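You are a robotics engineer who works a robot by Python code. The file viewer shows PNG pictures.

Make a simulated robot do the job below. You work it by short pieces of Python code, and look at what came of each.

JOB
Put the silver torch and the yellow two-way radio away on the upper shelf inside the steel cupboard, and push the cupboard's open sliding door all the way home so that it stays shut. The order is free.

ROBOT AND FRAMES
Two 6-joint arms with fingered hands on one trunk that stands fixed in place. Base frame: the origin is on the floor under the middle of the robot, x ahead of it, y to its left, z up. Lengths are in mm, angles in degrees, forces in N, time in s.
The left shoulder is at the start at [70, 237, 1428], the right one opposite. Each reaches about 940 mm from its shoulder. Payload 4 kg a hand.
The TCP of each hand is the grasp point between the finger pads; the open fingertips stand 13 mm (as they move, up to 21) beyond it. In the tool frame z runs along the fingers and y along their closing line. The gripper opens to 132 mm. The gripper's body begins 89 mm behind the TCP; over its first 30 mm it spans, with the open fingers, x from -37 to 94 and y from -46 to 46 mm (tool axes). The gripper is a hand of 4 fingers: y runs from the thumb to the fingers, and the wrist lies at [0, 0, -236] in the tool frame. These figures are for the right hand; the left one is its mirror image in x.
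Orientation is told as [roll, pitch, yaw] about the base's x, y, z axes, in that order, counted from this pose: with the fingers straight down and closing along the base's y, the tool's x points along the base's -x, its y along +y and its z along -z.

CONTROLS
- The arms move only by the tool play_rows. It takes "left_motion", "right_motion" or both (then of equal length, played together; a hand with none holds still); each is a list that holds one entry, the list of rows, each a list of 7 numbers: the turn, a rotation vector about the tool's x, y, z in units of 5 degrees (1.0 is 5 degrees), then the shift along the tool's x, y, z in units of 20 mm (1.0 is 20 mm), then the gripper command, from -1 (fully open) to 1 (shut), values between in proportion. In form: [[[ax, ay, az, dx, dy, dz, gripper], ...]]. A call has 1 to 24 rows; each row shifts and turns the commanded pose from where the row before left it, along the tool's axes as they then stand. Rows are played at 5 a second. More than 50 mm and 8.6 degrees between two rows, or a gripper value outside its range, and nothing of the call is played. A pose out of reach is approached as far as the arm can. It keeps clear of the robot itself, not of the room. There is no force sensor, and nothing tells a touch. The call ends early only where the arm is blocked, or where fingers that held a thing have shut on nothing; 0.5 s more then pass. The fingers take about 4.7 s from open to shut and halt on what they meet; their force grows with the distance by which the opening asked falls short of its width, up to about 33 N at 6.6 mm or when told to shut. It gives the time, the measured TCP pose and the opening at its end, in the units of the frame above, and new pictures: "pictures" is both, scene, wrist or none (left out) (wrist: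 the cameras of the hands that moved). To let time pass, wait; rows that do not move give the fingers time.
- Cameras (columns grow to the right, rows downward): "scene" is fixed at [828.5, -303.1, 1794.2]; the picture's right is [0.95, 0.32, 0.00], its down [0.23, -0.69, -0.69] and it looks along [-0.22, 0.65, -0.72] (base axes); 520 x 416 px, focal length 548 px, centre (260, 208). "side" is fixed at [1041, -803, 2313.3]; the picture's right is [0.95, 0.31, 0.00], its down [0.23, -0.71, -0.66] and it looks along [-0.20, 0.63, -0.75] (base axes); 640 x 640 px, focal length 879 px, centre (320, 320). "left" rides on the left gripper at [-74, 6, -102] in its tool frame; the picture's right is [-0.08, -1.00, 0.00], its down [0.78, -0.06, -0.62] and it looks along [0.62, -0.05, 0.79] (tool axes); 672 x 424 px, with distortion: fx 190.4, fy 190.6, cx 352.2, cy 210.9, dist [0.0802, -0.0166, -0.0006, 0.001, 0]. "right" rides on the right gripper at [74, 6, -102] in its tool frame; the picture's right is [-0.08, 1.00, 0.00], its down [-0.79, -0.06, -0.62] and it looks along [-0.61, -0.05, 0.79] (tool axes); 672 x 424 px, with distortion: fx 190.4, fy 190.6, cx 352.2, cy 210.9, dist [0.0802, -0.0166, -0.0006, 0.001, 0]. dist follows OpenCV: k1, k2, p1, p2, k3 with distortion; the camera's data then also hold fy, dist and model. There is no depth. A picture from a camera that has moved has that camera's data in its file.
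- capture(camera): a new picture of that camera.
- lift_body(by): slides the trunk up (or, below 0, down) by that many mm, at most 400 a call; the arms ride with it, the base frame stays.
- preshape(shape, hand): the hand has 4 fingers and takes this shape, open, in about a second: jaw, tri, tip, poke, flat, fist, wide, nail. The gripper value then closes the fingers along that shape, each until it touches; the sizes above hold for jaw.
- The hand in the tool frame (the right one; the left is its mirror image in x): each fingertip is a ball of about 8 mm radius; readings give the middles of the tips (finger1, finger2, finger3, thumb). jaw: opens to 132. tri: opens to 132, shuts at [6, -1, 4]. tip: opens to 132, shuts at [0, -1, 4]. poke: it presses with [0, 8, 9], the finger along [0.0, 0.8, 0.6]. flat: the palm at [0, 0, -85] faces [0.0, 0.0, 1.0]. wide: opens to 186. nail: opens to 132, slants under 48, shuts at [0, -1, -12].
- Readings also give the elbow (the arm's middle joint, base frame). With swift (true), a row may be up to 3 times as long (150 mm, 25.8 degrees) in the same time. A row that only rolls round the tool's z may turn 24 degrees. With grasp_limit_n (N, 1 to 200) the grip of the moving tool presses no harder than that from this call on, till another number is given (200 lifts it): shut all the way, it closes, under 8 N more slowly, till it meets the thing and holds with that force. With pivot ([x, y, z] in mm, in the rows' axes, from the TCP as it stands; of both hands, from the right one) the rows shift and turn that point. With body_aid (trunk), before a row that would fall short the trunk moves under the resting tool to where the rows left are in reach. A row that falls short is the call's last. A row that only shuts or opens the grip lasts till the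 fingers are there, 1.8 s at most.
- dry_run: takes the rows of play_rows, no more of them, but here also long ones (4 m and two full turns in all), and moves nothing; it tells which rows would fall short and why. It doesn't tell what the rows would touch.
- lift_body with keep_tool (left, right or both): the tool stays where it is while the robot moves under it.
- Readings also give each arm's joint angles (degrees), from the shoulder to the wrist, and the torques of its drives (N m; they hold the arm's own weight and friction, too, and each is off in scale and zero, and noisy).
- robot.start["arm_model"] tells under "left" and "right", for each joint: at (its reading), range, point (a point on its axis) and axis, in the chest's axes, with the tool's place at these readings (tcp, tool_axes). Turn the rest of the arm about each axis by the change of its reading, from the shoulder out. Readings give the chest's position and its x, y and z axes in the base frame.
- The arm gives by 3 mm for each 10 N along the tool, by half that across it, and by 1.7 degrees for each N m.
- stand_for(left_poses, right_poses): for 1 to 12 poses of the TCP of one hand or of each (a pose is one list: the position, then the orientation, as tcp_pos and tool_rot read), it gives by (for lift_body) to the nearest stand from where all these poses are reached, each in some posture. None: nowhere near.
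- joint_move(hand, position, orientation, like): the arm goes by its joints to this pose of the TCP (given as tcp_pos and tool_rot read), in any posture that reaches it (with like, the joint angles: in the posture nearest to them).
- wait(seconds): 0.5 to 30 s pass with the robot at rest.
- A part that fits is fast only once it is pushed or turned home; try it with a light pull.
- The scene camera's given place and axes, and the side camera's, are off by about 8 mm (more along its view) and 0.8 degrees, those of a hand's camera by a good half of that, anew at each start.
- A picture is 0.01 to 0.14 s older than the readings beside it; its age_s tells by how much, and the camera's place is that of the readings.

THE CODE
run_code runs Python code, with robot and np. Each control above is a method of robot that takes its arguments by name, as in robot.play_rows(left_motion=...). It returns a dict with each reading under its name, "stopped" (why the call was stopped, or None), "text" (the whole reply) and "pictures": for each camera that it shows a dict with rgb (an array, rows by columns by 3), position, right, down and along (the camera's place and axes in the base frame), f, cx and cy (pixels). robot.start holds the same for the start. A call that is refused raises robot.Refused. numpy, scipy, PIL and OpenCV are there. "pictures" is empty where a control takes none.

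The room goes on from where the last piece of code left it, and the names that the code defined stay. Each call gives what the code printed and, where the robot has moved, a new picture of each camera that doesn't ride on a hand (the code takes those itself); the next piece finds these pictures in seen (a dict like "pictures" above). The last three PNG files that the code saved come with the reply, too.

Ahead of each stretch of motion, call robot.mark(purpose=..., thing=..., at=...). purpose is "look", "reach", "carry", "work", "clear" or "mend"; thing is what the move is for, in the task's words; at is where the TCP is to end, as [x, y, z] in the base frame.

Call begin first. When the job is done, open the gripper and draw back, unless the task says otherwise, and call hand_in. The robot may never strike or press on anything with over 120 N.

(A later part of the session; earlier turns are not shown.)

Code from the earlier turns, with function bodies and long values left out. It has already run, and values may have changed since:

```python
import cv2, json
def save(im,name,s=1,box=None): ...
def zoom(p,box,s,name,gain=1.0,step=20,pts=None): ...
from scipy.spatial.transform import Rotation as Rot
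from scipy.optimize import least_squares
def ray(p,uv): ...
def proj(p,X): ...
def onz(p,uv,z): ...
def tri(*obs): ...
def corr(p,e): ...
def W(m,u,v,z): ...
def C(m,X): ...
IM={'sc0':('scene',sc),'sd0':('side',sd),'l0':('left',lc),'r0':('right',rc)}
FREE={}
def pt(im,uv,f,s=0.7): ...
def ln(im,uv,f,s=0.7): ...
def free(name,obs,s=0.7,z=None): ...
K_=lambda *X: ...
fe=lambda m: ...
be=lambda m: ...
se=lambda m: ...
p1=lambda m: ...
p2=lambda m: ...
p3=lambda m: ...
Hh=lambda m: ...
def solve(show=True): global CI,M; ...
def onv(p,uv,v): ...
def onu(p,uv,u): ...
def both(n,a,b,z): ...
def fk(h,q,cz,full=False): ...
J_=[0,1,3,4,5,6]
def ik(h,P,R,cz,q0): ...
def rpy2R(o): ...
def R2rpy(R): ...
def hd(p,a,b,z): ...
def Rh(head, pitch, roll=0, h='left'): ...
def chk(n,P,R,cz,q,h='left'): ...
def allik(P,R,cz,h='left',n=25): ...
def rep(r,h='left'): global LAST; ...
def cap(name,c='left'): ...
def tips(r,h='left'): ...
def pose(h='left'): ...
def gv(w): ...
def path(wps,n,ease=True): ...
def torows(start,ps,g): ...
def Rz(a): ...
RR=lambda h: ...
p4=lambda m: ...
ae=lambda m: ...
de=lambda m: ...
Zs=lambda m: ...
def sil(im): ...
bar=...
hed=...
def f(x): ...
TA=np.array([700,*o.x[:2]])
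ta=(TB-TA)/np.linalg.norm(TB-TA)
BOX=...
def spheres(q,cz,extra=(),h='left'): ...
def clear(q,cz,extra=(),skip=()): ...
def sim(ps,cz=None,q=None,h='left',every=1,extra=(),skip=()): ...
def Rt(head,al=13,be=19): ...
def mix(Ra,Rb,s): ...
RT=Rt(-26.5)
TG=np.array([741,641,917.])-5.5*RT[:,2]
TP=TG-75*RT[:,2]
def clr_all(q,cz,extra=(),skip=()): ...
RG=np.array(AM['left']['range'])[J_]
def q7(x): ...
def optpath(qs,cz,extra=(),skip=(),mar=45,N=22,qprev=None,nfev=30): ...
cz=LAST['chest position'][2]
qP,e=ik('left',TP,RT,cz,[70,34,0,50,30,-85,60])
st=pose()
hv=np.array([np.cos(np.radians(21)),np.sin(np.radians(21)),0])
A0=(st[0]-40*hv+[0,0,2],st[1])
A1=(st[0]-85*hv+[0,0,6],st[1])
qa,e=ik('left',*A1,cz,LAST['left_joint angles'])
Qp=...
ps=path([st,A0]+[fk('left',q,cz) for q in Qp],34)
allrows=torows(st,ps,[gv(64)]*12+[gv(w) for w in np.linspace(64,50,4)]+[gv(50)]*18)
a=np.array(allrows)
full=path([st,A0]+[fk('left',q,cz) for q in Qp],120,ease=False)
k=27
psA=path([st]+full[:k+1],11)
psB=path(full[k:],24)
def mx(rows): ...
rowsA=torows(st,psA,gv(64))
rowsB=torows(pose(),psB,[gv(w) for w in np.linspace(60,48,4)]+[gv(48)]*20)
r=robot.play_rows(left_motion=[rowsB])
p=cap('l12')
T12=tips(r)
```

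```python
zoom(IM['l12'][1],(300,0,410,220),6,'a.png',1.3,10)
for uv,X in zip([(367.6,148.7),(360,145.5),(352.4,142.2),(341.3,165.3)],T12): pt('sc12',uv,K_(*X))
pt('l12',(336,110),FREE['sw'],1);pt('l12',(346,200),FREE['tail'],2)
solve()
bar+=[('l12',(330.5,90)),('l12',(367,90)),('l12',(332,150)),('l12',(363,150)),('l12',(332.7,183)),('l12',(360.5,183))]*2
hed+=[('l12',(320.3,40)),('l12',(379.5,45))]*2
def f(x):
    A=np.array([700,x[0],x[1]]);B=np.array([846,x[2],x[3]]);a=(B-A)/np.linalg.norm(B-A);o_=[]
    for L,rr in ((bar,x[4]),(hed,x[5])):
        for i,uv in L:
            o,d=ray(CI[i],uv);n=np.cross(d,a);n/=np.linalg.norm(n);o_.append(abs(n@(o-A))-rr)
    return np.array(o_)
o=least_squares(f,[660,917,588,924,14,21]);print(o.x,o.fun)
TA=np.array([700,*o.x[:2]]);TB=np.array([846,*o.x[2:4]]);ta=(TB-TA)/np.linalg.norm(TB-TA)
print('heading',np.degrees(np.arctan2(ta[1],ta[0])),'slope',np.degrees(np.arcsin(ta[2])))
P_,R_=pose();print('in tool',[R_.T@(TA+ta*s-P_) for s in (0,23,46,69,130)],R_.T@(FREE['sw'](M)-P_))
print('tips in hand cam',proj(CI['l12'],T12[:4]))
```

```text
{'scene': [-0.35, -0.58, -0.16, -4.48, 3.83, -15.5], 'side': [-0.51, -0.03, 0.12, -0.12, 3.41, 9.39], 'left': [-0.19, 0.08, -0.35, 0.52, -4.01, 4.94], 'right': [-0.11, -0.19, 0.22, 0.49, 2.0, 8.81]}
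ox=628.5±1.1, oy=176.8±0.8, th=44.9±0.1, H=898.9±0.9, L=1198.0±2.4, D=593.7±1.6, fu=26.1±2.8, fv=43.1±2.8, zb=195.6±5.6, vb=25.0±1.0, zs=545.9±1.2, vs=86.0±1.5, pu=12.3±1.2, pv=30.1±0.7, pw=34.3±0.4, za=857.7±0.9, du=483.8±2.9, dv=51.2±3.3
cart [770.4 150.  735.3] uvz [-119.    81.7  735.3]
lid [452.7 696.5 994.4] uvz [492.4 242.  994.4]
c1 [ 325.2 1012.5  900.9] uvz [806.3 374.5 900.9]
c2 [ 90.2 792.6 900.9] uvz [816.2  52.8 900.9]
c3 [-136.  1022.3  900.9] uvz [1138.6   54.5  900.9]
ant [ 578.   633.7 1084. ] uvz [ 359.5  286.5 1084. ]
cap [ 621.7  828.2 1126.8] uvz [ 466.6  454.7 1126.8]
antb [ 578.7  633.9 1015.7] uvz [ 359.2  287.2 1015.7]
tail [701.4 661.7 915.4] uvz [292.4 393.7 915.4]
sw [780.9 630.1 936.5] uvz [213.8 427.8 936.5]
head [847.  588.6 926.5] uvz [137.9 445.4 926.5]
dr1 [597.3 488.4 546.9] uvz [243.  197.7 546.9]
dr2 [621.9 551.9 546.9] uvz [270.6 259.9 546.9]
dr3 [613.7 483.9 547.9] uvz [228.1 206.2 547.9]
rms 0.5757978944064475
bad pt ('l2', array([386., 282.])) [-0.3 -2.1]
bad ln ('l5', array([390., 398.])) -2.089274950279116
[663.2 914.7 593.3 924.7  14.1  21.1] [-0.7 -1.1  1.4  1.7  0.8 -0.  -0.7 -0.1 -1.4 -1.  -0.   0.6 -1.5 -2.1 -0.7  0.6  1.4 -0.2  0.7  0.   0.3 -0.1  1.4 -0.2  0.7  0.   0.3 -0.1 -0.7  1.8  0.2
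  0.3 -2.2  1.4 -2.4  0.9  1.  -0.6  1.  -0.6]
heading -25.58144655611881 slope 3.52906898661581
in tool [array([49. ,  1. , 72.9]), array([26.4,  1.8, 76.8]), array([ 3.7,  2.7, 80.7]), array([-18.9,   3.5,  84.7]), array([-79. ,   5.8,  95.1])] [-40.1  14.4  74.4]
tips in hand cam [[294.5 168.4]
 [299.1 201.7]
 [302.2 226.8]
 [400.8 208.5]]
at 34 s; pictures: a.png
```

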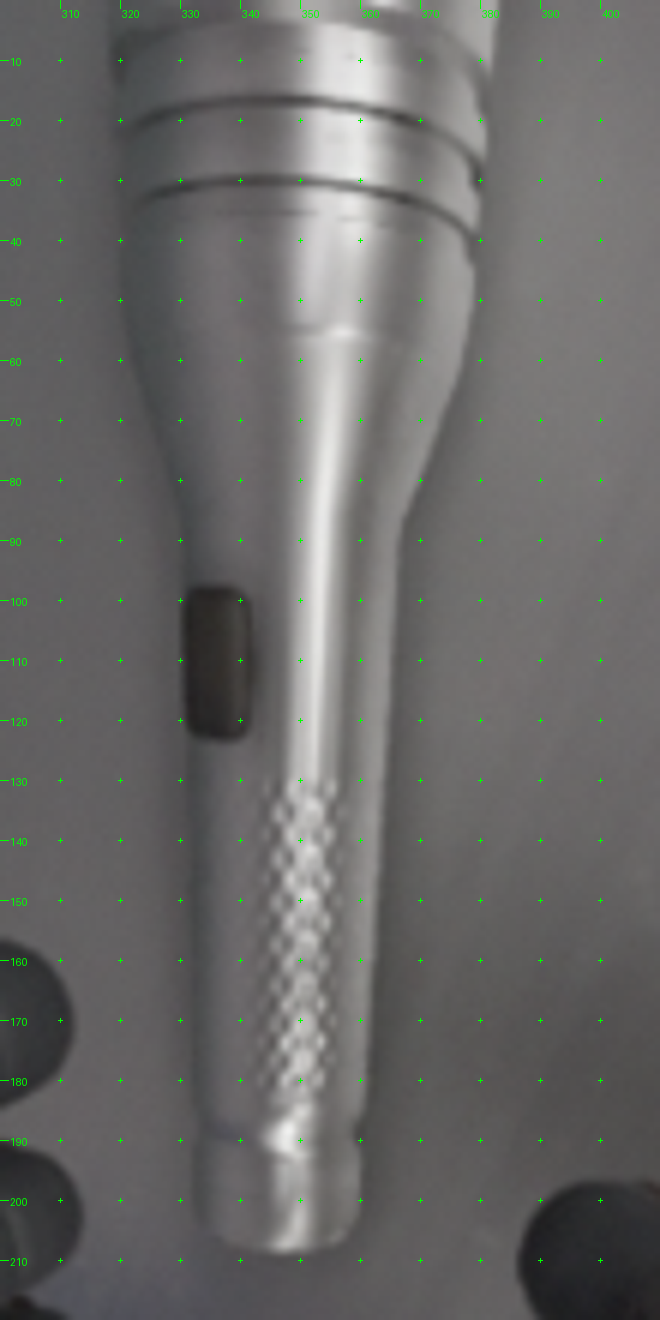

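```python
RT=Rt(-25.6);TC=np.array([741.4,643.4,916.7]);TG=TC+RT@[0,0.5,-5.6]
robot.mark(purpose='reach',thing='silver torch',at=TG.tolist())
st=pose();ps=path([st,(TG-35*RT[:,2],RT),(TG-2.5*RT[:,2],RT)],8);sim(ps,every=3)
rows=torows(st,ps,[gv(48)]*6+[gv(42)]*2);t=robot.dry_run(left_motion=[rows])['text'];print(t)
if t.startswith('every'):
    r=robot.play_rows(left_motion=[rows]);rep(r);print(TG,tips(r))
    P_,R_=pose();print('in tool',R_.T@(TC-P_))
    p=cap('l13');zoom(p,(200,0,500,300),4,'a.png',1.5,20,pts=proj(CI['l13'],[TA+ta*s for s in range(0,170,20)]))
    cap('sc13','scene');zoom(IM['sc13'][1],(300,110,430,225),8,'b.png',1.7,10)
```

```text
0 tcp [256. 378. 989.] q [ 74.  34.  45.  10. -99.  34.] e0 wr [ 281.  289. 1207.] [635. 580.] elb [ 365.  435. 1053.] [(68, 'top', 'hand15'), (104, 'bottle', 'hand12')]
3 tcp [256. 393. 958.] q [ 75.  33.  39.   9. -93.  34.] e0 wr [ 281.  304. 1176.] [646. 590.] elb [ 366.  434. 1054.] [(37, 'top', 'hand15'), (101, 'bottle', 'hand12')]
6 tcp [253. 406. 927.] q [ 76.  33.  31.   8. -86.  33.] e0 wr [ 278.  317. 1144.] [657. 597.] elb [ 370.  430. 1061.] [(5, 'top', 'hand15'), (105, 'bottle', 'hand12')]
7 tcp [252. 407. 924.] q [ 76.  33.  30.   8. -86.  33.] e0 wr [ 277.  318. 1142.] [658. 598.] elb [ 370.  430. 1062.] [(3, 'top', 'hand15'), (105, 'bottle', 'hand12')]
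every row is in reach
left fingertips at the last pose, as now bent (base frame): [[773.0, 660.0, 935.0], [753.0, 671.0, 930.0], [734.0, 682.0, 924.0], [726.0, 615.0, 910.0]]
t 36.3 stopped None pos [738.7, 641.7, 924.1] uvz [251.9 406.1 924.1] rot [19.2, -12.4, -29.8] grip 41.8 q [76.1, 32.9, 0.0, 31.0, 8.3, -86.3, 32.9] tq [23.29, 2.27, 0.42, 11.28, -0.1, 0.0, 0.52] chest [1.0, 0.1, 1103.2]
[739.7 642.8 922. ] [[ 772.4  656.2  934. ]
 [ 752.   667.6  929.6]
 [ 732.6  678.6  923.3]
 [ 727.7  616.6  910.9]
 [ 658.6  598.1 1141.8]]
in tool [0.1 0.2 8.1]
at 36 s; pictures: scene, side, a.png, b.png
```

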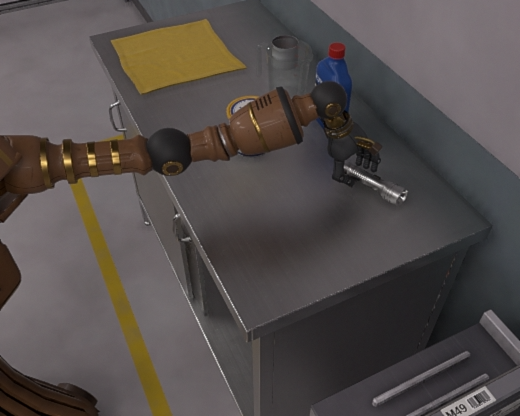

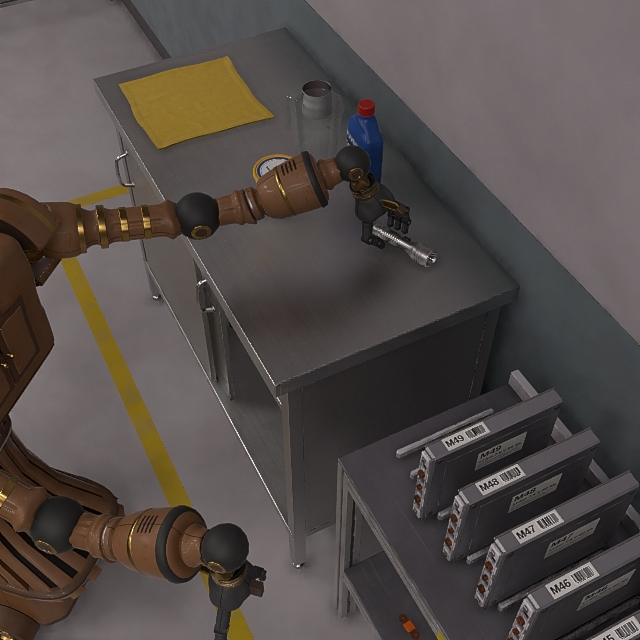

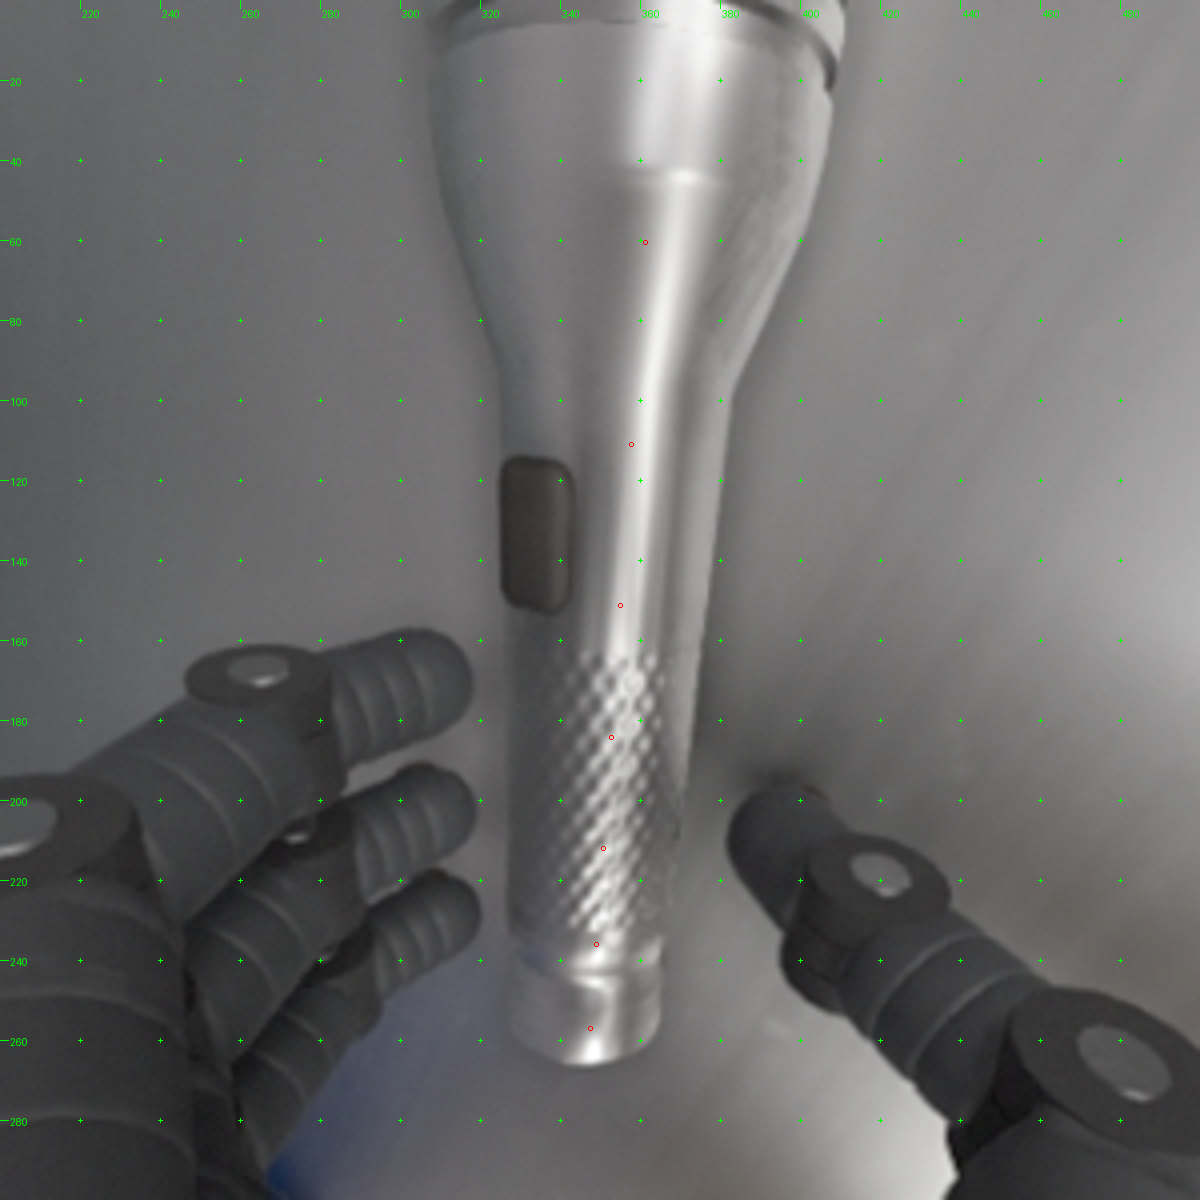

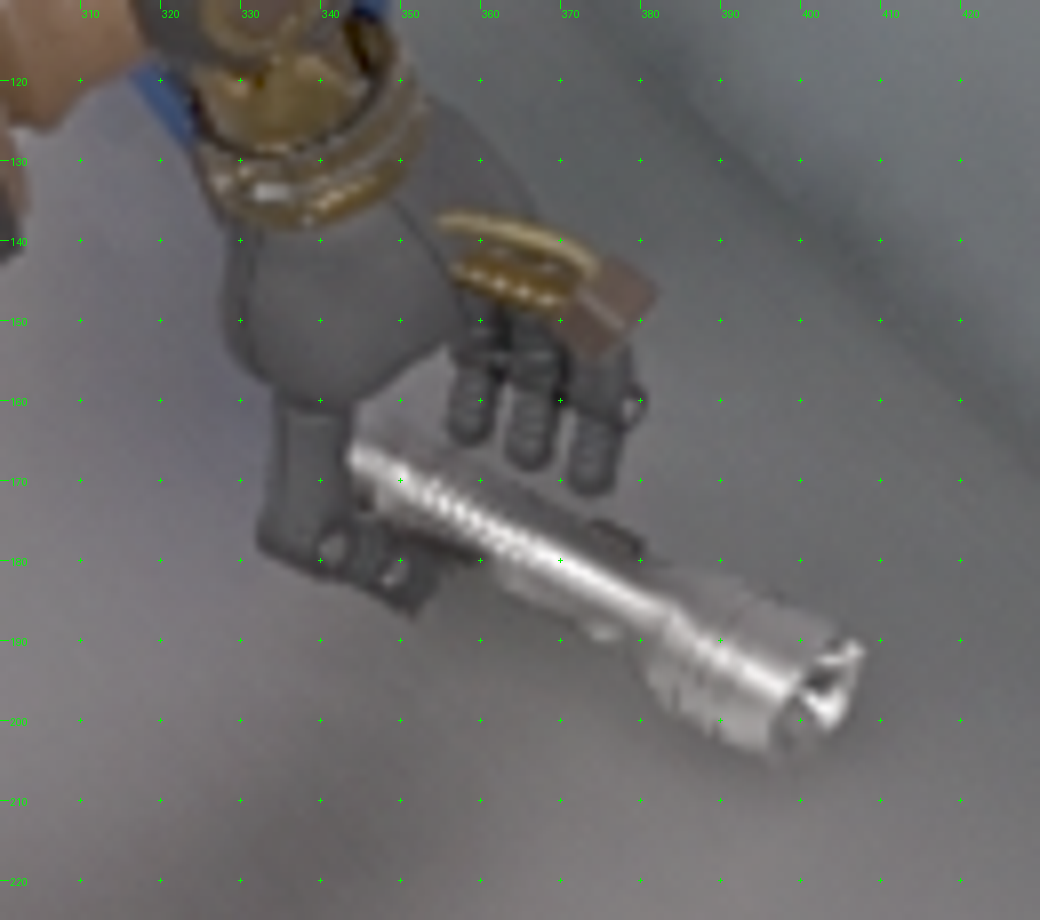

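```python
rows=[[0,0,0,0,1.6/20,1.7/20,gv(37)],[0,0,0,0,0,2.0/20,gv(33)],[0,0,0,0,0,0,1]]
r=robot.play_rows(left_motion=[rows],grasp_limit_n=30);rep(r);print(r['left_fingertips'],tips(r))
GT=pose()
p=cap('l14');zoom(p,(200,0,500,300),4,'a.png',1.5,20,pts=proj(CI['l14'],[TA+ta*s for s in range(0,170,20)]))
cap('sc14','scene');zoom(IM['sc14'][1],(300,110,430,225),8,'b.png',1.7,10)
```

```text
t 37.6 stopped None pos [738.9, 645.7, 921.7] uvz [254.6 409.  921.7] rot [19.3, -12.3, -29.8] grip 27.9 q [77.1, 32.8, 0.0, 28.6, 7.8, -84.8, 32.5] tq [23.62, 2.42, 0.32, 11.48, -0.01, 0.17, 0.49] chest [1.1, 0.2, 1103.2]
[[-22.7, 22.0, 3.7], [-0.4, 21.3, 5.1], [23.0, 21.8, 3.7], [0.4, -19.5, 2.6]] [[ 768.4  654.2  930.2]
 [ 749.7  664.6  924. ]
 [ 729.5  676.2  920.4]
 [ 731.5  629.7  912.9]
 [ 659.   601.6 1139.3]]
at 38 s; pictures: scene, side, a.png, b.png
```

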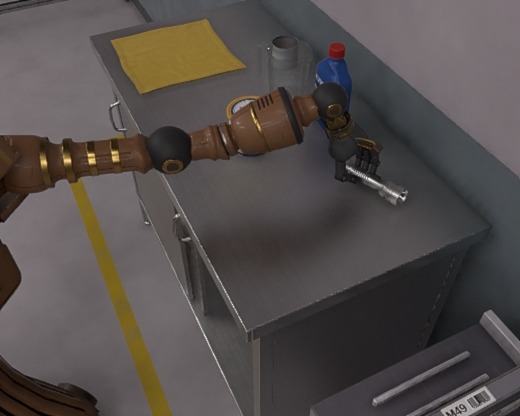

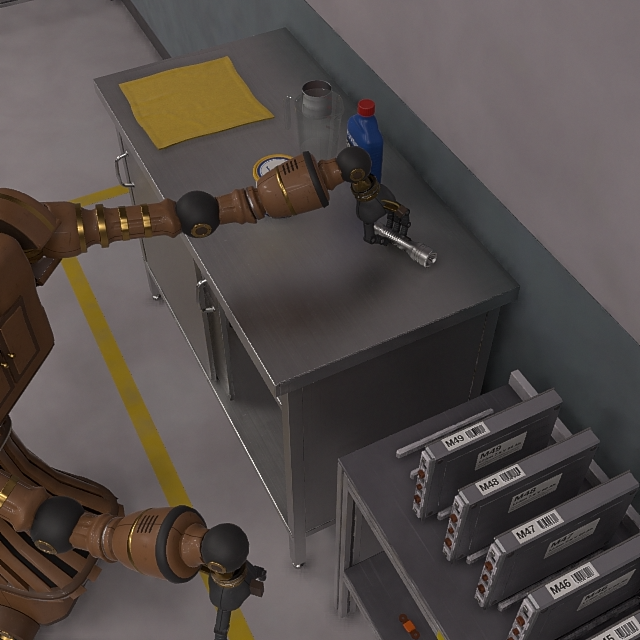

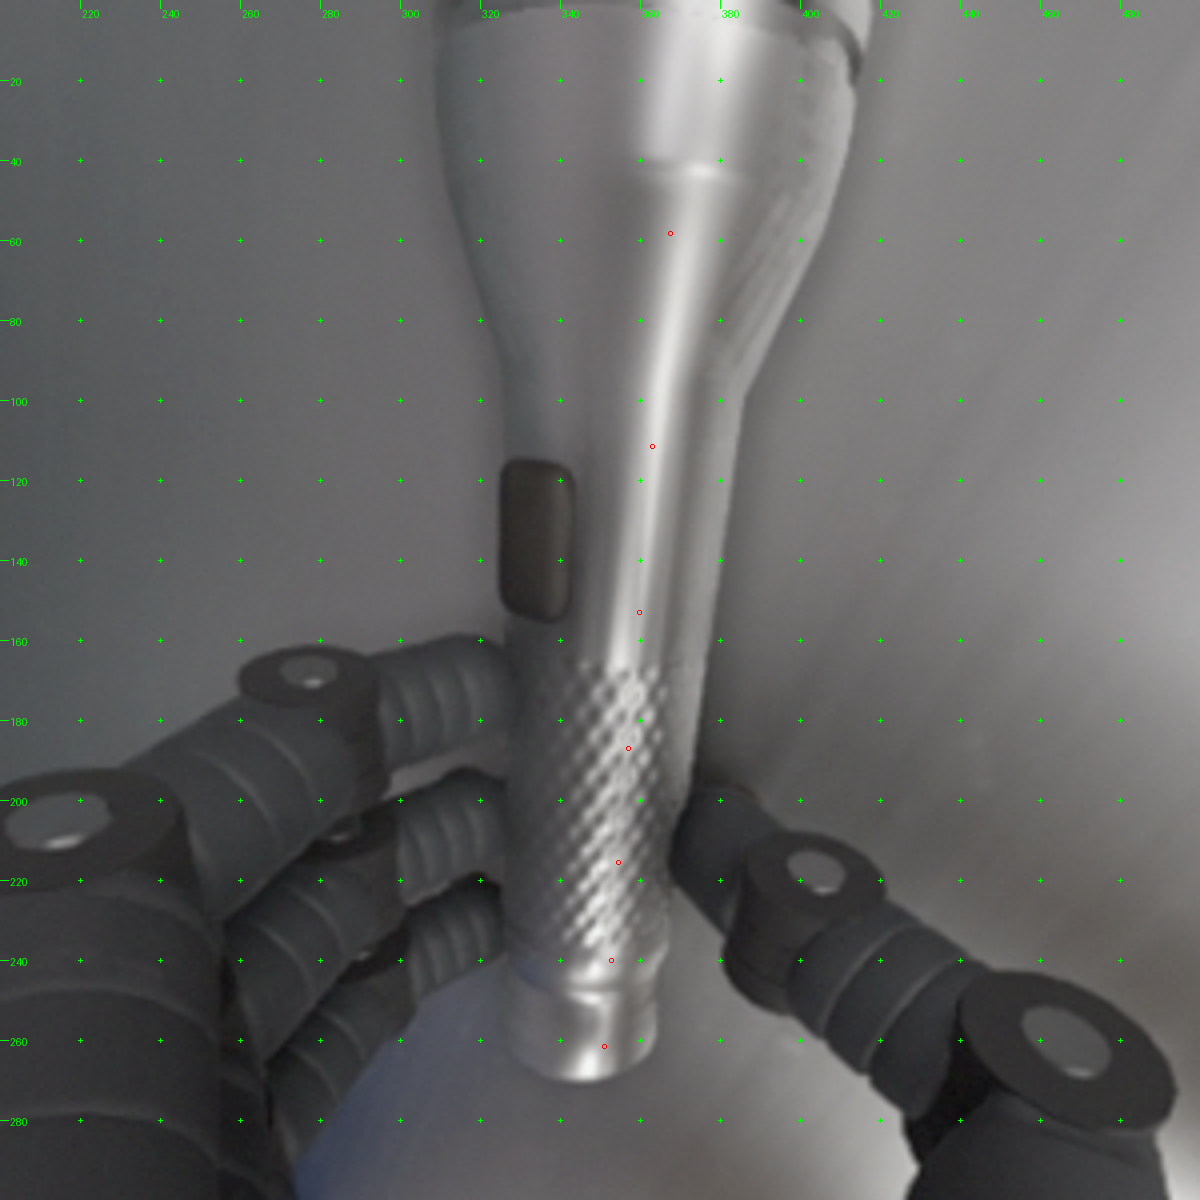

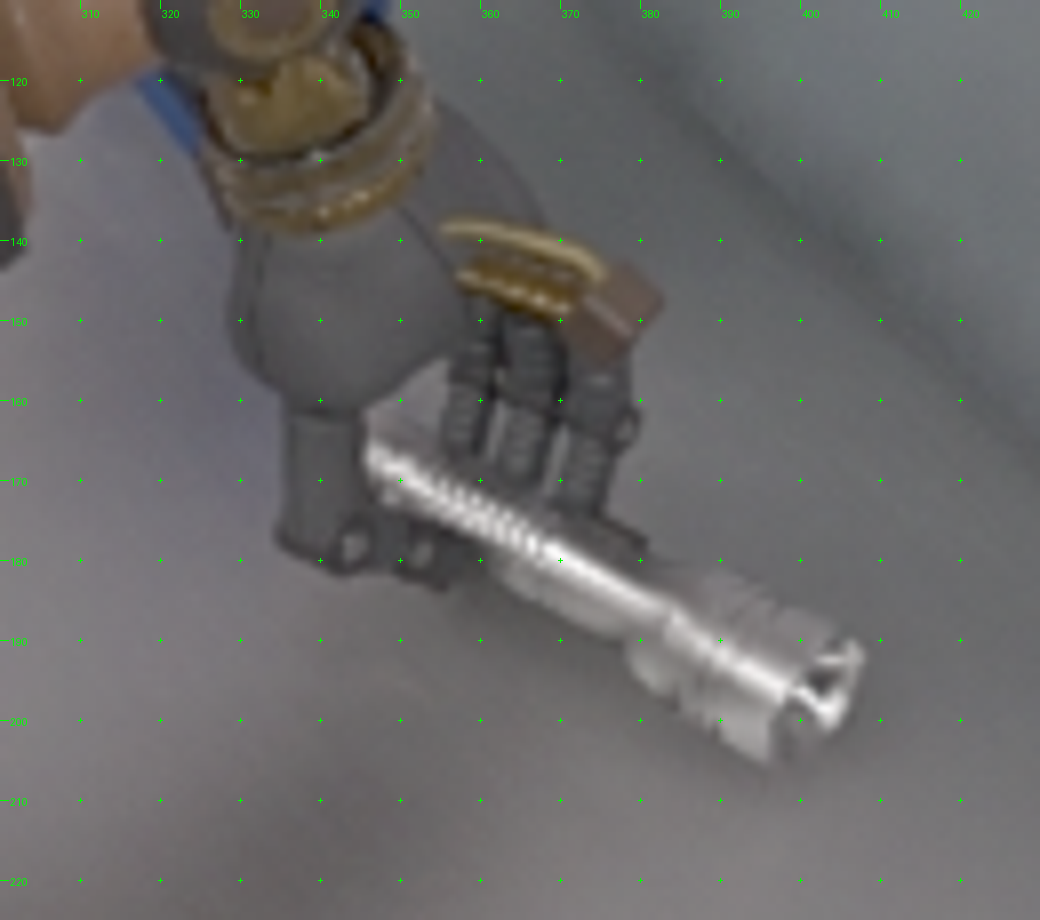

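```python
L11=CI['l11']
X,e=tri((L11,(570.5,270.3)),(CI['l6'],(646,119.5)),(CI['l5'],(494,132)));print('bag corner',C(M,X),e)
X,e=tri((L11,(619,271)),(CI['l5'],(524,124)));print('bag front',C(M,X),e)
print([C(M,onz(L11,uv,566)) for uv in [(570.5,270.3),(590,295),(610,315)]])
print('radio',C(M,onz(L11,(440,163),548)),'drill',C(M,onz(L11,(488,206),547)),C(M,onz(L11,(487,225),547)))
print('drill rear',[C(M,tri((CI['l7'],a),(CI['l6'],b))[0]) for a,b in [((558,330),(481,244)),((538,284),(470,226))]])
TS=[(GT[1].T@(TA+ta*s+[1,2,0]-GT[0]),r_) for s,r_ in ((10,17),(95,16),(125,22),(150,25))];print(TS)
RTt=lambda h,da=0,db=0: Rz(h)@Rot.from_euler('y',-da,degrees=True).as_matrix()@Rot.from_euler('x',db,degrees=True).as_matrix()@Rz(26)@GT[1]
for c_ in (1030,1000,970):
    for h_ in (15,30):
        print(c_,h_);q=sim([(W(M,370,165,570),RTt(h_))],cz=c_,q=[5,30,0,85,10,-60,120],extra=TS,skip=('shelf',))
for c_ in (1000,):
    q=[5,30,0,85,10,-60,120]
    sim([(W(M,360,140,600),RTt(25,20)),(W(M,320,40,630),RTt(10,25,10)),(W(M,250,-40,640),RTt(-10,20,15)),(W(M,180,-70,660),RTt(-30,15,15))],cz=c_,q=q,extra=TS)
```

```text
bag corner [397.9 250.6 566.2] [0.2, 0.7, 0.6]
bag front [421.9 208.3 560.9] [6.2, 6.2]
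[array([398.3, 250.8, 566. ]), array([469.6, 310.1, 566. ]), array([535.3, 355.8, 566. ])]
radio [142.8 136.  548. ] drill [243.4 199.  547. ] [273.6 265.9 547. ]
drill rear [array([271.7, 220.3, 722.8]), array([259.2, 227.7, 698.9])]
[(array([33.2, -0.9, -1.1]), 17), (array([-50.5,   0.8,  13.2]), 16), (array([-80.1,   1.3,  18.2]), 22), (array([-104.7,    1.8,   22.4]), 25)]
1030 15
0 tcp [370. 165. 570.] q [  2.  42.  97.  21. -91. 107.] e0 wr [331.  82. 788.] [453. 469.] elb [111. 477. 766.] [(9, 'rail', 'fore0.8'), (16, 'bag', 'hand1')]
1030 30
0 tcp [370. 165. 570.] q [  7.  38.  93.  15. -98. 117.] e0 wr [311.  95. 788.] [476. 464.] elb [135. 458. 754.] [(12, 'rail', 'fore0.8'), (22, 'bag', 'hand1')]
1000 15
0 tcp [370. 165. 570.] q [  3.  45. 100.  24. -94. 108.] e0 wr [331.  82. 788.] [453. 469.] elb [113. 491. 750.] [(13, 'rail', 'fore0.8'), (16, 'bag', 'hand1')]
1000 30
0 tcp [370. 165. 570.] q [   8.   41.   97.   18. -102.  118.] e0 wr [311.  95. 788.] [476. 464.] elb [137. 470. 735.] [(16, 'rail', 'fore0.8'), (22, 'bag', 'hand1')]
970 15
0 tcp [370. 165. 570.] q [  4.  48. 103.  27. -97. 109.] e0 wr [331.  82. 788.] [453. 469.] elb [116. 505. 735.] [(16, 'bag', 'hand1'), (16, 'rail', 'fore0.8')]
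970 30
0 tcp [370. 165. 570.] q [   9.   43.   99.   21. -105.  119.] e0 wr [311.  95. 788.] [476. 464.] elb [141. 481. 717.] [(19, 'rail', 'fore0.8'), (22, 'bag', 'hand1')]
0 tcp [360. 140. 600.] q [ -9.  47. 116.  11. -88. 133.] e0 wr [332.  -2. 787.] [393. 410.] elb [ 63. 499. 754.] [(19, 'shelf', 'hand27'), (29, 'rail', 'hand23')]
1 tcp [320.  40. 630.] q [-17.  26. 134. -17. -91. 113.] e0 wr [ 304. -133.  790.] [320. 299.] elb [  8. 391. 681.] [(53, 'drill', 'hand30'), (74, 'rail', 'hand24')]
2 tcp [250. -40. 640.] q [-20.  -9. 140. -32. -78.  71.] e0 wr [ 270. -211.  802.] [288. 219.] elb [-20. 182. 656.] [(84, 'radio', 'hand30'), (98, 'post', 'hand30')]
3 tcp [180. -70. 660.] q [-16. -23. 142. -27. -78.  40.] e0 wr [ 243. -220.  831.] [301. 194.] elb [ 11.  97. 674.] [(54, 'post', 'hand30'), (95, 'side', 'hand30')]
at 38 s; pictures: none, as the robot has not moved
```

```python
print([C(M,onz(L11,uv,548)) for uv in [(619,271),(640,277),(670,292)]])
BOX['bag']=((398,215,547),(600,380,595));cz=LAST['chest position'][2];cz2=cz-120
st=pose();U1=(st[0]+[-8,-5,25],st[1]);U2=(st[0]+[-35,-35,75],st[1])
qU,e=ik('left',*U2,cz,LAST['left_joint angles'])
qF=np.array([-14,8,136,-10,-80,80.])
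for c_ in (cz,cz2): print(C(M,fk('left',q7(qF),c_)[0]),clear(q7(qF),c_,TS))
Qa=optpath([qU[J_],[58,15,88,3,-108,20],[30,0,130,12,-106,10],[0,0,139,5,-92,40],qF],cz,extra=TS,mar=52)
fullA=path([st,U1]+[fk('left',q,cz) for q in Qa],120,ease=False)
sim(fullA[3::4],extra=TS);print(mx(torows(st,fullA[3::4],1)))
print([np.round(np.degrees(np.arcsin((R@np.array([-0.985,0,0.17]))[2]))) for P,R in fullA[3::4]])
```

```text
[array([429.1, 221.7, 548. ]), array([444.3, 213. , 548. ]), array([479.5, 216.7, 548. ])]
[203.2 -10.4 738.3] [(31, 'rail', 'hand2'), (31, 'top', 'hand24')]
[203.2 -10.4 618.3] [(48, 'post', 'hand30'), (65, 'radio', 'hand30')]
0 tcp [258. 391. 961.] q [ 74.  34.  40.   9. -94.  34.] e0 wr [ 283.  303. 1179.] [644. 592.] elb [ 365.  435. 1054.] [(38, 'top', 'hand27'), (99, 'bottle', 'hand12')]
1 tcp [257. 363. 995.] q [  71.   34.   52.   11. -103.   36.] e0 wr [ 282.  275. 1213.] [624. 570.] elb [ 360.  438. 1038.] [(71, 'top', 'hand27'), (105, 'bottle', 'hand12')]
2 tcp [ 222.  347. 1001.] q [  70.   31.   56.   11. -104.   39.] e0 wr [ 252.  256. 1217.] [632. 536.] elb [ 368.  423. 1030.] [(77, 'top', 'hand27'), (126, 'rail', 'fore0.0')]
3 tcp [ 185.  330. 1007.] q [  69.   28.   60.   10. -105.   41.] e0 wr [ 222.  236. 1220.] [639. 501.] elb [ 376.  406. 1021.] [(74, 'top', 'fore0.0'), (119, 'rail', 'fore0.0')]
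4 tcp [ 150.  311. 1012.] q [  68.   25.   64.   10. -106.   43.] e0 wr [ 195.  213. 1223.] [642. 465.] elb [ 382.  389. 1012.] [(67, 'top', 'fore0.0'), (113, 'rail', 'fore0.0')]
5 tcp [ 117.  289. 1017.] q [  67.   22.   68.   10. -107.   45.] e0 wr [ 171.  189. 1224.] [642. 431.] elb [ 387.  371. 1002.] [(60, 'top', 'fore0.0'), (107, 'rail', 'fore0.0')]
6 tcp [  86.  264. 1021.] q [  65.   19.   72.   10. -107.   48.] e0 wr [ 150.  163. 1225.] [638. 398.] elb [391. 354. 991.] [(53, 'top', 'fore0.0'), (102, 'rail', 'fore0.0')]
7 tcp [  57.  237. 1025.] q [  64.   16.   77.   10. -108.   50.] e0 wr [ 134.  136. 1224.] [630. 368.] elb [392. 337. 979.] [(48, 'top', 'fore0.0'), (97, 'rail', 'fore0.0')]
8 tcp [  33.  209. 1027.] q [  62.   14.   82.   11. -109.   52.] e0 wr [ 122.  108. 1221.] [619. 340.] elb [391. 321. 965.] [(46, 'top', 'fore0.0'), (94, 'rail', 'fore0.0')]
9 tcp [  11.  178. 1028.] q [  59.   11.   87.   12. -109.   53.] e0 wr [ 115.   80. 1216.] [604. 315.] elb [388. 305. 950.] [(47, 'top', 'fore0.0'), (93, 'rail', 'fore0.0')]
10 tcp [  -5.  146. 1028.] q [  56.    9.   92.   13. -109.   55.] e0 wr [ 114.   52. 1210.] [585. 294.] elb [382. 291. 933.] [(52, 'top', 'fore0.0'), (95, 'rail', 'fore0.0')]
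11 tcp [ -17.  112. 1027.] q [  53.    7.   98.   15. -109.   57.] e0 wr [ 116.   24. 1201.] [563. 276.] elb [373. 278. 915.] [(63, 'top', 'fore0.0'), (100, 'rail', 'fore0.0')]
12 tcp [ -25.   77. 1024.] q [  50.    5.  104.   17. -109.   58.] e0 wr [ 123.   -4. 1190.] [539. 261.] elb [362. 266. 896.] [(75, 'top', 'fore0.2'), (110, 'rail', 'fore0.0')]
13 tcp [ -27.   42. 1018.] q [  46.    3.  111.   19. -109.   59.] e0 wr [ 133.  -30. 1176.] [513. 250.] elb [347. 254. 876.] [(79, 'top', 'hand27'), (120, 'post', 'hand27')]
14 tcp [ -25.    6. 1009.] q [  41.    1.  117.   22. -109.   61.] e0 wr [ 147.  -56. 1160.] [485. 241.] elb [329. 244. 854.] [(69, 'top', 'hand27'), (111, 'post', 'hand27')]
15 tcp [-18. -29. 995.] q [  36.   -0.  123.   23. -109.   62.] e0 wr [ 162.  -81. 1140.] [457. 235.] elb [305. 234. 832.] [(58, 'top', 'hand27'), (106, 'rail', 'hand27')]
16 tcp [ -6. -60. 975.] q [  30.   -2.  129.   25. -109.   62.] e0 wr [ 179. -103. 1116.] [430. 231.] elb [276. 225. 810.] [(57, 'top', 'hand10'), (106, 'post', 'hand10')]
17 tcp [  9. -86. 948.] q [  24.   -3.  133.   25. -108.   63.] e0 wr [ 194. -121. 1091.] [407. 229.] elb [243. 218. 789.] [(48, 'top', 'hand11'), (96, 'rail', 'hand11')]
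18 tcp [  25. -105.  917.] q [  18.   -4.  136.   25. -108.   63.] e0 wr [ 206. -134. 1066.] [389. 228.] elb [210. 214. 773.] [(44, 'top', 'hand12'), (90, 'rail', 'hand11')]
19 tcp [  41. -119.  885.] q [  12.   -4.  138.   24. -108.   62.] e0 wr [ 215. -144. 1042.] [374. 228.] elb [177. 211. 761.] [(51, 'top', 'hand12'), (86, 'rail', 'hand12')]
20 tcp [  57. -129.  853.] q [   7.   -4.  139.   23. -107.   62.] e0 wr [ 224. -153. 1019.] [362. 228.] elb [146. 210. 753.] [(60, 'top', 'hand2'), (89, 'rail', 'hand12')]
21 tcp [  75. -135.  822.] q [   3.   -4.  139.   21. -106.   62.] e0 wr [ 232. -160.  997.] [352. 228.] elb [117. 211. 748.] [(66, 'top', 'hand2'), (94, 'rail', 'hand2')]
22 tcp [  95. -138.  792.] q [  -2.   -4.  140.   18. -104.   63.] e0 wr [ 239. -166.  977.] [342. 229.] elb [ 90. 215. 745.] [(71, 'top', 'hand2'), (96, 'rail', 'hand2')]
23 tcp [ 115. -135.  765.] q [  -6.   -3.  139.   15. -102.   64.] e0 wr [ 247. -171.  958.] [333. 231.] elb [ 65. 220. 744.] [(79, 'top', 'hand2'), (99, 'rail', 'hand2')]
24 tcp [ 134. -123.  744.] q [ -9.  -1. 139.  11. -99.  66.] e0 wr [ 253. -174.  942.] [327. 234.] elb [ 46. 229. 745.] [(84, 'top', 'hand2'), (97, 'post', 'hand30')]
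25 tcp [ 152. -105.  731.] q [-11.   0. 139.   7. -96.  68.] e0 wr [ 259. -174.  930.] [322. 238.] elb [ 33. 239. 746.] [(73, 'post', 'hand30'), (81, 'top', 'hand3')]
26 tcp [167. -83. 725.] q [-12.   2. 138.   3. -92.  71.] e0 wr [ 264. -173.  921.] [320. 242.] elb [ 24. 251. 747.] [(51, 'post', 'hand30'), (72, 'top', 'hand3')]
27 tcp [181. -59. 725.] q [-13.   4. 137.  -2. -88.  74.] e0 wr [ 267. -171.  914.] [319. 246.] elb [ 19. 263. 748.] [(37, 'post', 'hand30'), (59, 'top', 'hand24')]
28 tcp [192. -34. 730.] q [-14.   6. 137.  -6. -84.  77.] e0 wr [ 270. -167.  909.] [319. 251.] elb [ 16. 275. 750.] [(37, 'post', 'hand30'), (45, 'top', 'hand24')]
29 tcp [203. -10. 738.] q [-14.   8. 136. -10. -80.  80.] e0 wr [ 273. -163.  904.] [320. 255.] elb [ 14. 287. 752.] [(31, 'rail', 'hand2'), (31, 'top', 'hand24')]
(np.float64(6.2), np.float64(44.2))
[np.float64(3.0), np.float64(3.0), np.float64(4.0), np.float64(6.0), np.float64(8.0), np.float64(10.0), np.float64(12.0), np.float64(15.0), np.float64(18.0), np.float64(21.0), np.float64(24.0), np.float64(27.0), np.float64(31.0), np.float64(34.0), np.float64(37.0), np.float64(40.0), np.float64(41.0), np.float64(42.0), np.float64(40.0), np.float64(38.0), np.float64(35.0), np.float64(32.0), np.float64(29.0), np.float64(26.0), np.float64(23.0), np.float64(22.0), np.float64(22.0), np.float64(23.0), np.float64(25.0), np.float64(28.0)]
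at 38 s; pictures: none, as the robot has not moved
```

```python
qF=np.array([-11,3,138.5,10,-97,66.])
for c_ in (cz,cz2): print(C(M,fk('left',q7(qF),c_)[0]),clear(q7(qF),c_,TS))
Qa=optpath([qU[J_],[58,15,88,3,-108,40],[30,0,130,20,-106,50],[5,-2,139,20,-104,60],qF],cz,extra=TS,mar=54)
fullA=path([st,U1]+[fk('left',q,cz) for q in Qa],120,ease=False)
sim(fullA[3::4],extra=TS,every=2);print(mx(torows(st,fullA[3::4],1)))
PP=(W(M,358,135,592),RTt(30,16));qPP,e=ik('left',*PP,cz2,[0,40,0,110,10,-90,125]);print(qPP,e,clear(qPP,cz2,TS))
Qb=optpath([qF,[-14,15,135,0,-92,95],[-10,30,125,0,-92,115],qPP[J_]],cz2,extra=TS,mar=38)
fullB=path([fk('left',q,cz2) for q in Qb],14);sim(fullB,cz=cz2,q=q7(qF),extra=TS)
```

```text
[ 158.  -109.4  726.6] [(85, 'post', 'hand30'), (85, 'top', 'hand3')]
[ 158.  -109.4  606.6] [(85, 'post', 'hand30'), (122, 'side', 'hand30')]
0 tcp [257. 395. 955.] q [ 75.  33.  38.   9. -92.  34.] e0 wr [ 283.  307. 1173.] [647. 594.] elb [ 366.  434. 1057.] [(32, 'top', 'hand27'), (100, 'bottle', 'hand12')]
2 tcp [240. 353. 999.] q [  71.   33.   55.   11. -104.   38.] e0 wr [ 267.  264. 1216.] [628. 552.] elb [ 364.  431. 1033.] [(76, 'top', 'hand27'), (125, 'bottle', 'hand12')]
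4 tcp [ 175.  325. 1008.] q [  70.   27.   60.    9. -106.   42.] e0 wr [ 210.  230. 1222.] [643. 488.] elb [ 380.  398. 1022.] [(75, 'top', 'fore0.0'), (120, 'rail', 'fore0.0')]
6 tcp [ 116.  288. 1018.] q [  68.   21.   66.    7. -107.   45.] e0 wr [ 163.  189. 1227.] [647. 426.] elb [ 391.  366. 1007.] [(64, 'top', 'fore0.0'), (112, 'rail', 'fore0.0')]
8 tcp [  64.  245. 1026.] q [  65.   16.   74.    7. -109.   49.] e0 wr [ 129.  141. 1228.] [637. 367.] elb [396. 334. 987.] [(54, 'top', 'fore0.0'), (103, 'rail', 'fore0.0')]
10 tcp [  24.  196. 1031.] q [  61.   11.   84.    7. -109.   53.] e0 wr [ 111.   88. 1222.] [612. 318.] elb [392. 305. 959.] [(49, 'top', 'fore0.0'), (97, 'rail', 'fore0.0')]
12 tcp [  -2.  141. 1030.] q [  55.    7.   96.    9. -109.   56.] e0 wr [ 113.   34. 1207.] [573. 281.] elb [378. 281. 925.] [(59, 'top', 'fore0.0'), (99, 'rail', 'fore0.0')]
14 tcp [ -13.   82. 1024.] q [  48.    4.  108.   12. -109.   59.] e0 wr [ 128.  -17. 1185.] [526. 256.] elb [356. 261. 887.] [(80, 'top', 'fore0.2'), (116, 'rail', 'fore0.0')]
16 tcp [ -13.   23. 1009.] q [  41.    1.  118.   16. -109.   61.] e0 wr [ 150.  -61. 1159.] [480. 241.] elb [326. 243. 852.] [(69, 'top', 'hand27'), (109, 'post', 'hand27')]
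18 tcp [ -5. -35. 986.] q [  33.   -2.  127.   20. -109.   62.] e0 wr [ 173.  -96. 1129.] [439. 232.] elb [290. 227. 820.] [(53, 'top', 'hand27'), (101, 'rail', 'hand27')]
20 tcp [ 11. -87. 951.] q [  24.   -4.  134.   24. -109.   64.] e0 wr [ 195. -124. 1094.] [403. 227.] elb [245. 214. 790.] [(51, 'top', 'hand11'), (100, 'post', 'hand11')]
22 tcp [  36. -118.  900.] q [  14.   -4.  138.   25. -108.   65.] e0 wr [ 215. -144. 1052.] [375. 228.] elb [188. 211. 765.] [(51, 'top', 'hand12'), (91, 'rail', 'hand12')]
24 tcp [  66. -122.  845.] q [   6.   -3.  139.   22. -105.   65.] e0 wr [ 230. -153. 1012.] [358. 231.] elb [137. 221. 750.] [(54, 'top', 'hand2'), (84, 'rail', 'hand7')]
26 tcp [  99. -117.  794.] q [  -1.   -1.  139.   18. -102.   65.] e0 wr [ 242. -160.  977.] [344. 236.] elb [ 93. 234. 745.] [(52, 'top', 'hand2'), (78, 'rail', 'hand2')]
28 tcp [ 137. -111.  748.] q [ -8.   2. 139.  13. -99.  66.] e0 wr [ 256. -167.  945.] [330. 240.] elb [ 52. 248. 744.] [(72, 'top', 'hand2'), (86, 'rail', 'hand2')]
29 tcp [ 158. -109.  727.] q [-11.   3. 139.  10. -97.  66.] e0 wr [ 263. -171.  929.] [322. 243.] elb [ 32. 255. 746.] [(85, 'post', 'hand30'), (85, 'top', 'hand3')]
(np.float64(3.9), np.float64(41.0))
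[ -3.4  43.8   0.  114.7  11.2 -97.  131.8] 0.028172404578934152 [(13, 'shelf', 'hand27'), (24, 'rail', 'hand23')]
0 tcp [ 162. -104.  606.] q [-11.   4. 138.  10. -97.  67.] e0 wr [ 265. -169.  809.] [322. 245.] elb [ 32. 262. 627.] [(79, 'post', 'hand30'), (117, 'side', 'hand30')]
1 tcp [174. -90. 605.] q [-11.   7. 138.   9. -96.  72.] e0 wr [ 268. -164.  809.] [323. 252.] elb [ 33. 280. 628.] [(63, 'post', 'hand30'), (103, 'side', 'hand30')]
2 tcp [195. -66. 605.] q [-11.  12. 138.   7. -96.  79.] e0 wr [ 275. -155.  809.] [324. 262.] elb [ 33. 310. 633.] [(49, 'post', 'hand30'), (92, 'side', 'hand30')]
3 tcp [218. -43. 608.] q [-11.  17. 138.   6. -96.  86.] e0 wr [ 283. -148.  809.] [324. 273.] elb [ 33. 339. 641.] [(61, 'post', 'hand30'), (91, 'radio', 'hand30')]
4 tcp [243. -24. 612.] q [-12.  21. 138.   4. -97.  93.] e0 wr [ 290. -142.  811.] [323. 282.] elb [ 32. 367. 650.] [(64, 'radio', 'hand30'), (81, 'shelf', 'hand30')]
5 tcp [270.  -7. 619.] q [-13.  26. 138.   2. -98.  99.] e0 wr [ 298. -139.  813.] [320. 291.] elb [ 29. 393. 662.] [(47, 'radio', 'hand30'), (80, 'shelf', 'hand29')]
6 tcp [297.   8. 628.] q [ -14.   30.  139.   -1. -100.  105.] e0 wr [ 306. -136.  816.] [316. 298.] elb [ 27. 418. 676.] [(52, 'radio', 'hand30'), (79, 'rail', 'hand24')]
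7 tcp [323.  22. 639.] q [ -15.   35.  139.   -3. -102.  112.] e0 wr [ 313. -132.  818.] [314. 306.] elb [ 26. 442. 692.] [(67, 'rail', 'hand24'), (72, 'drill', 'hand30')]
8 tcp [348.  38. 649.] q [ -15.   40.  138.   -4. -103.  118.] e0 wr [ 319. -124.  818.] [316. 315.] elb [ 27. 465. 709.] [(54, 'drill', 'hand30'), (56, 'rail', 'hand24')]
9 tcp [366.  63. 651.] q [ -14.   44.  135.   -3. -104.  125.] e0 wr [ 320. -101.  814.] [331. 332.] elb [ 36. 484. 724.] [(43, 'drill', 'hand30'), (50, 'door', 'hand12')]
10 tcp [370.  94. 633.] q [ -11.   45.  128.    1. -102.  129.] e0 wr [317. -61. 804.] [362. 359.] elb [ 54. 489. 728.] [(36, 'drill', 'hand30'), (45, 'door', 'hand12')]
11 tcp [365. 118. 610.] q [ -7.  44. 120.   7. -99. 131.] e0 wr [315. -21. 794.] [392. 385.] elb [ 71. 488. 726.] [(30, 'shelf', 'hand27'), (32, 'top', 'hand23')]
12 tcp [360. 131. 596.] q [ -4.  44. 116.  10. -98. 132.] e0 wr [314.   2. 789.] [408. 401.] elb [ 82. 486. 724.] [(17, 'shelf', 'hand27'), (26, 'rail', 'hand23')]
13 tcp [358. 135. 592.] q [ -3.  44. 115.  11. -97. 132.] e0 wr [314.   9. 787.] [413. 406.] elb [ 86. 485. 724.] [(13, 'shelf', 'hand27'), (24, 'rail', 'hand23')]
at 38 s; pictures: none, as the robot has not moved
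```

```python
robot.mark(purpose='carry',thing='silver torch',at=W(M,360,160,568).tolist())
ps=path([st,U1,U2],6)
r=robot.play_rows(left_motion=[torows(st,ps,1)]);rep(r);print(r['left_fingertips'])
p=cap('l15');save(np.concatenate([IM[k][1]['rgb'][0:300,270:450] for k in ('l14','l15')],1),'a.png',3)
```

```text
t 39.4 stopped None pos [704.6, 610.3, 995.8] uvz [253.7 359.7 995.8] rot [19.1, -12.2, -29.9] grip 27.3 q [71.1, 34.0, 0.0, 53.0, 11.4, -103.8, 36.8] tq [24.6, 3.17, 0.34, 11.07, -0.18, 0.48, 0.45] chest [1.2, 0.4, 1103.2]
[[-23.7, 19.7, 3.8], [-0.4, 21.3, 5.1], [23.0, 21.8, 3.7], [0.4, -19.5, 2.6]]
at 39 s; pictures: scene, side, a.png
```

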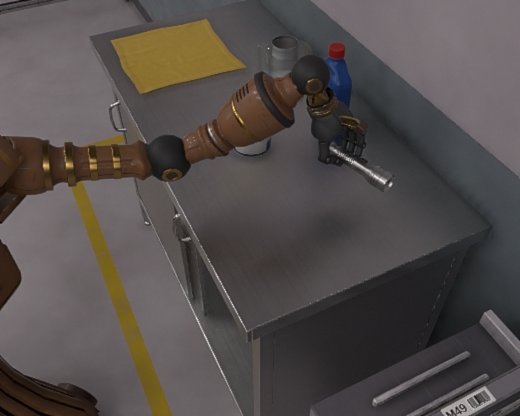

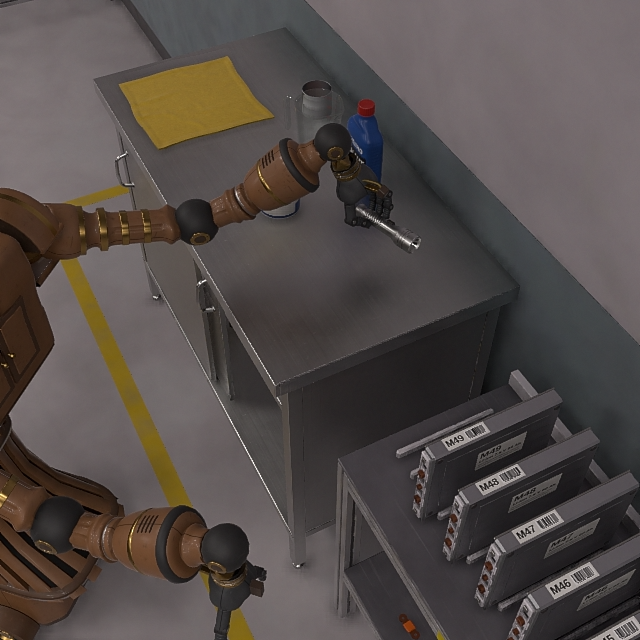

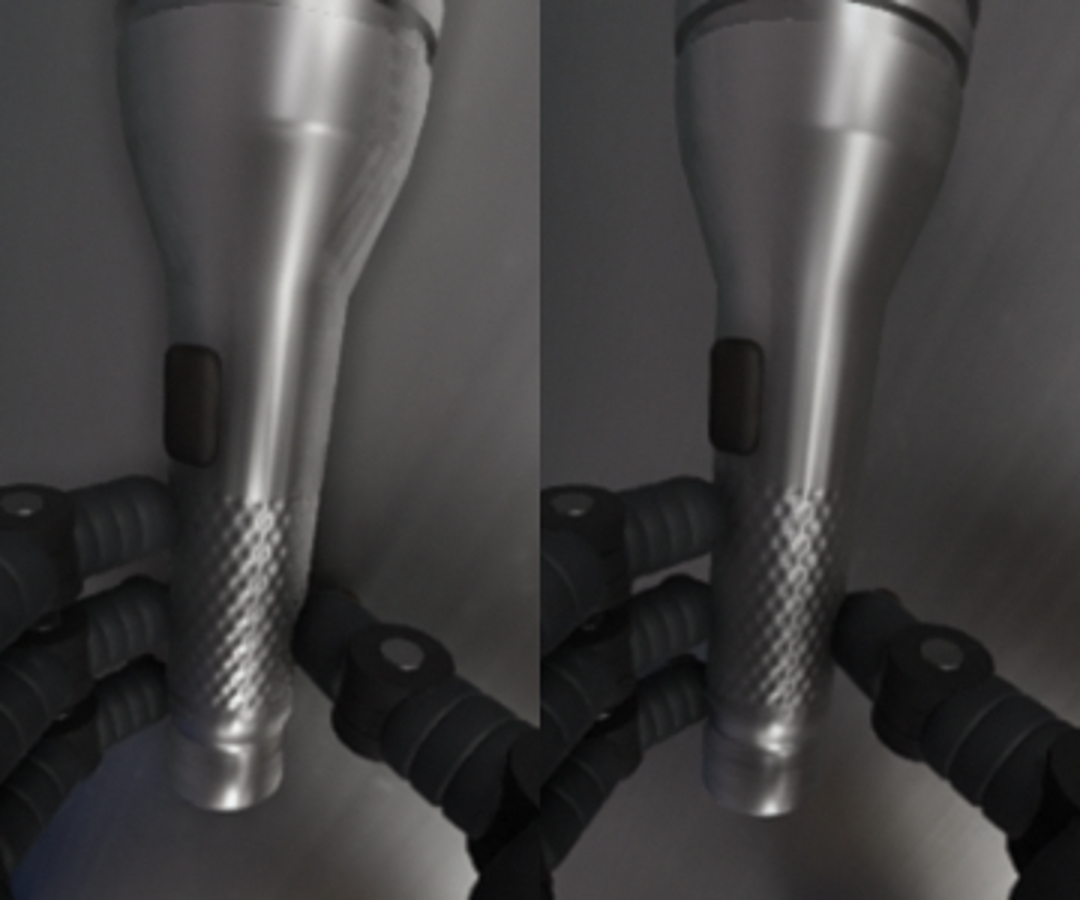

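```python
r=robot.wait(seconds=1.5);rep(r);print(r['left_fingertips'])
p=cap('l16');save(np.concatenate([IM[k][1]['rgb'][0:300,270:450] for k in ('l14','l15','l16')],1),'a.png',2.5)
def sw(k):
    g=cv2.GaussianBlur(cv2.resize(IM[k][1]['rgb'][90:165,315:365].astype(np.float32).mean(2),None,fx=6,fy=6,interpolation=cv2.INTER_CUBIC),(0,0),2);return g
def reg(a,b,box=(0,160,315,400)):
    A,B=[cv2.GaussianBlur(IM[k][1]['rgb'][box[0]:box[1],box[2]:box[3]].astype(np.float32).mean(2),(0,0),0.8) for k in (a,b)]
    w=np.eye(2,3,dtype=np.float32);c,w=cv2.findTransformECC(A,B,w,cv2.MOTION_AFFINE,(3,200,1e-7),None,1);return round(c,3),np.round(w.astype(float),3).tolist()
print(reg('l14','l15'),reg('l15','l16'))
cap('sc16','scene');zoom(IM['sc16'][1],(290,100,420,215),8,'b.png',1.7,10)
```

```text
t 40.9 stopped None pos [704.9, 609.6, 995.1] uvz [252.9 359.5 995.1] rot [19.1, -12.2, -29.9] grip 27.2 q [71.2, 33.9, 0.0, 52.8, 11.3, -103.7, 36.8] tq [24.22, 3.91, 0.36, 11.05, -0.09, 0.45, 0.54] chest [1.3, 0.4, 1103.2]
[[-23.7, 19.7, 3.8], [-0.4, 21.3, 5.1], [23.0, 21.8, 3.7], [0.4, -19.5, 2.6]]
(0.917, [[0.983, 0.002, 1.851], [0.055, 0.957, 2.803]]) (1.0, [[0.999, 0.001, 0.022], [-0.001, 1.0, 0.089]])
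at 41 s; pictures: scene, side, a.png, b.png
```

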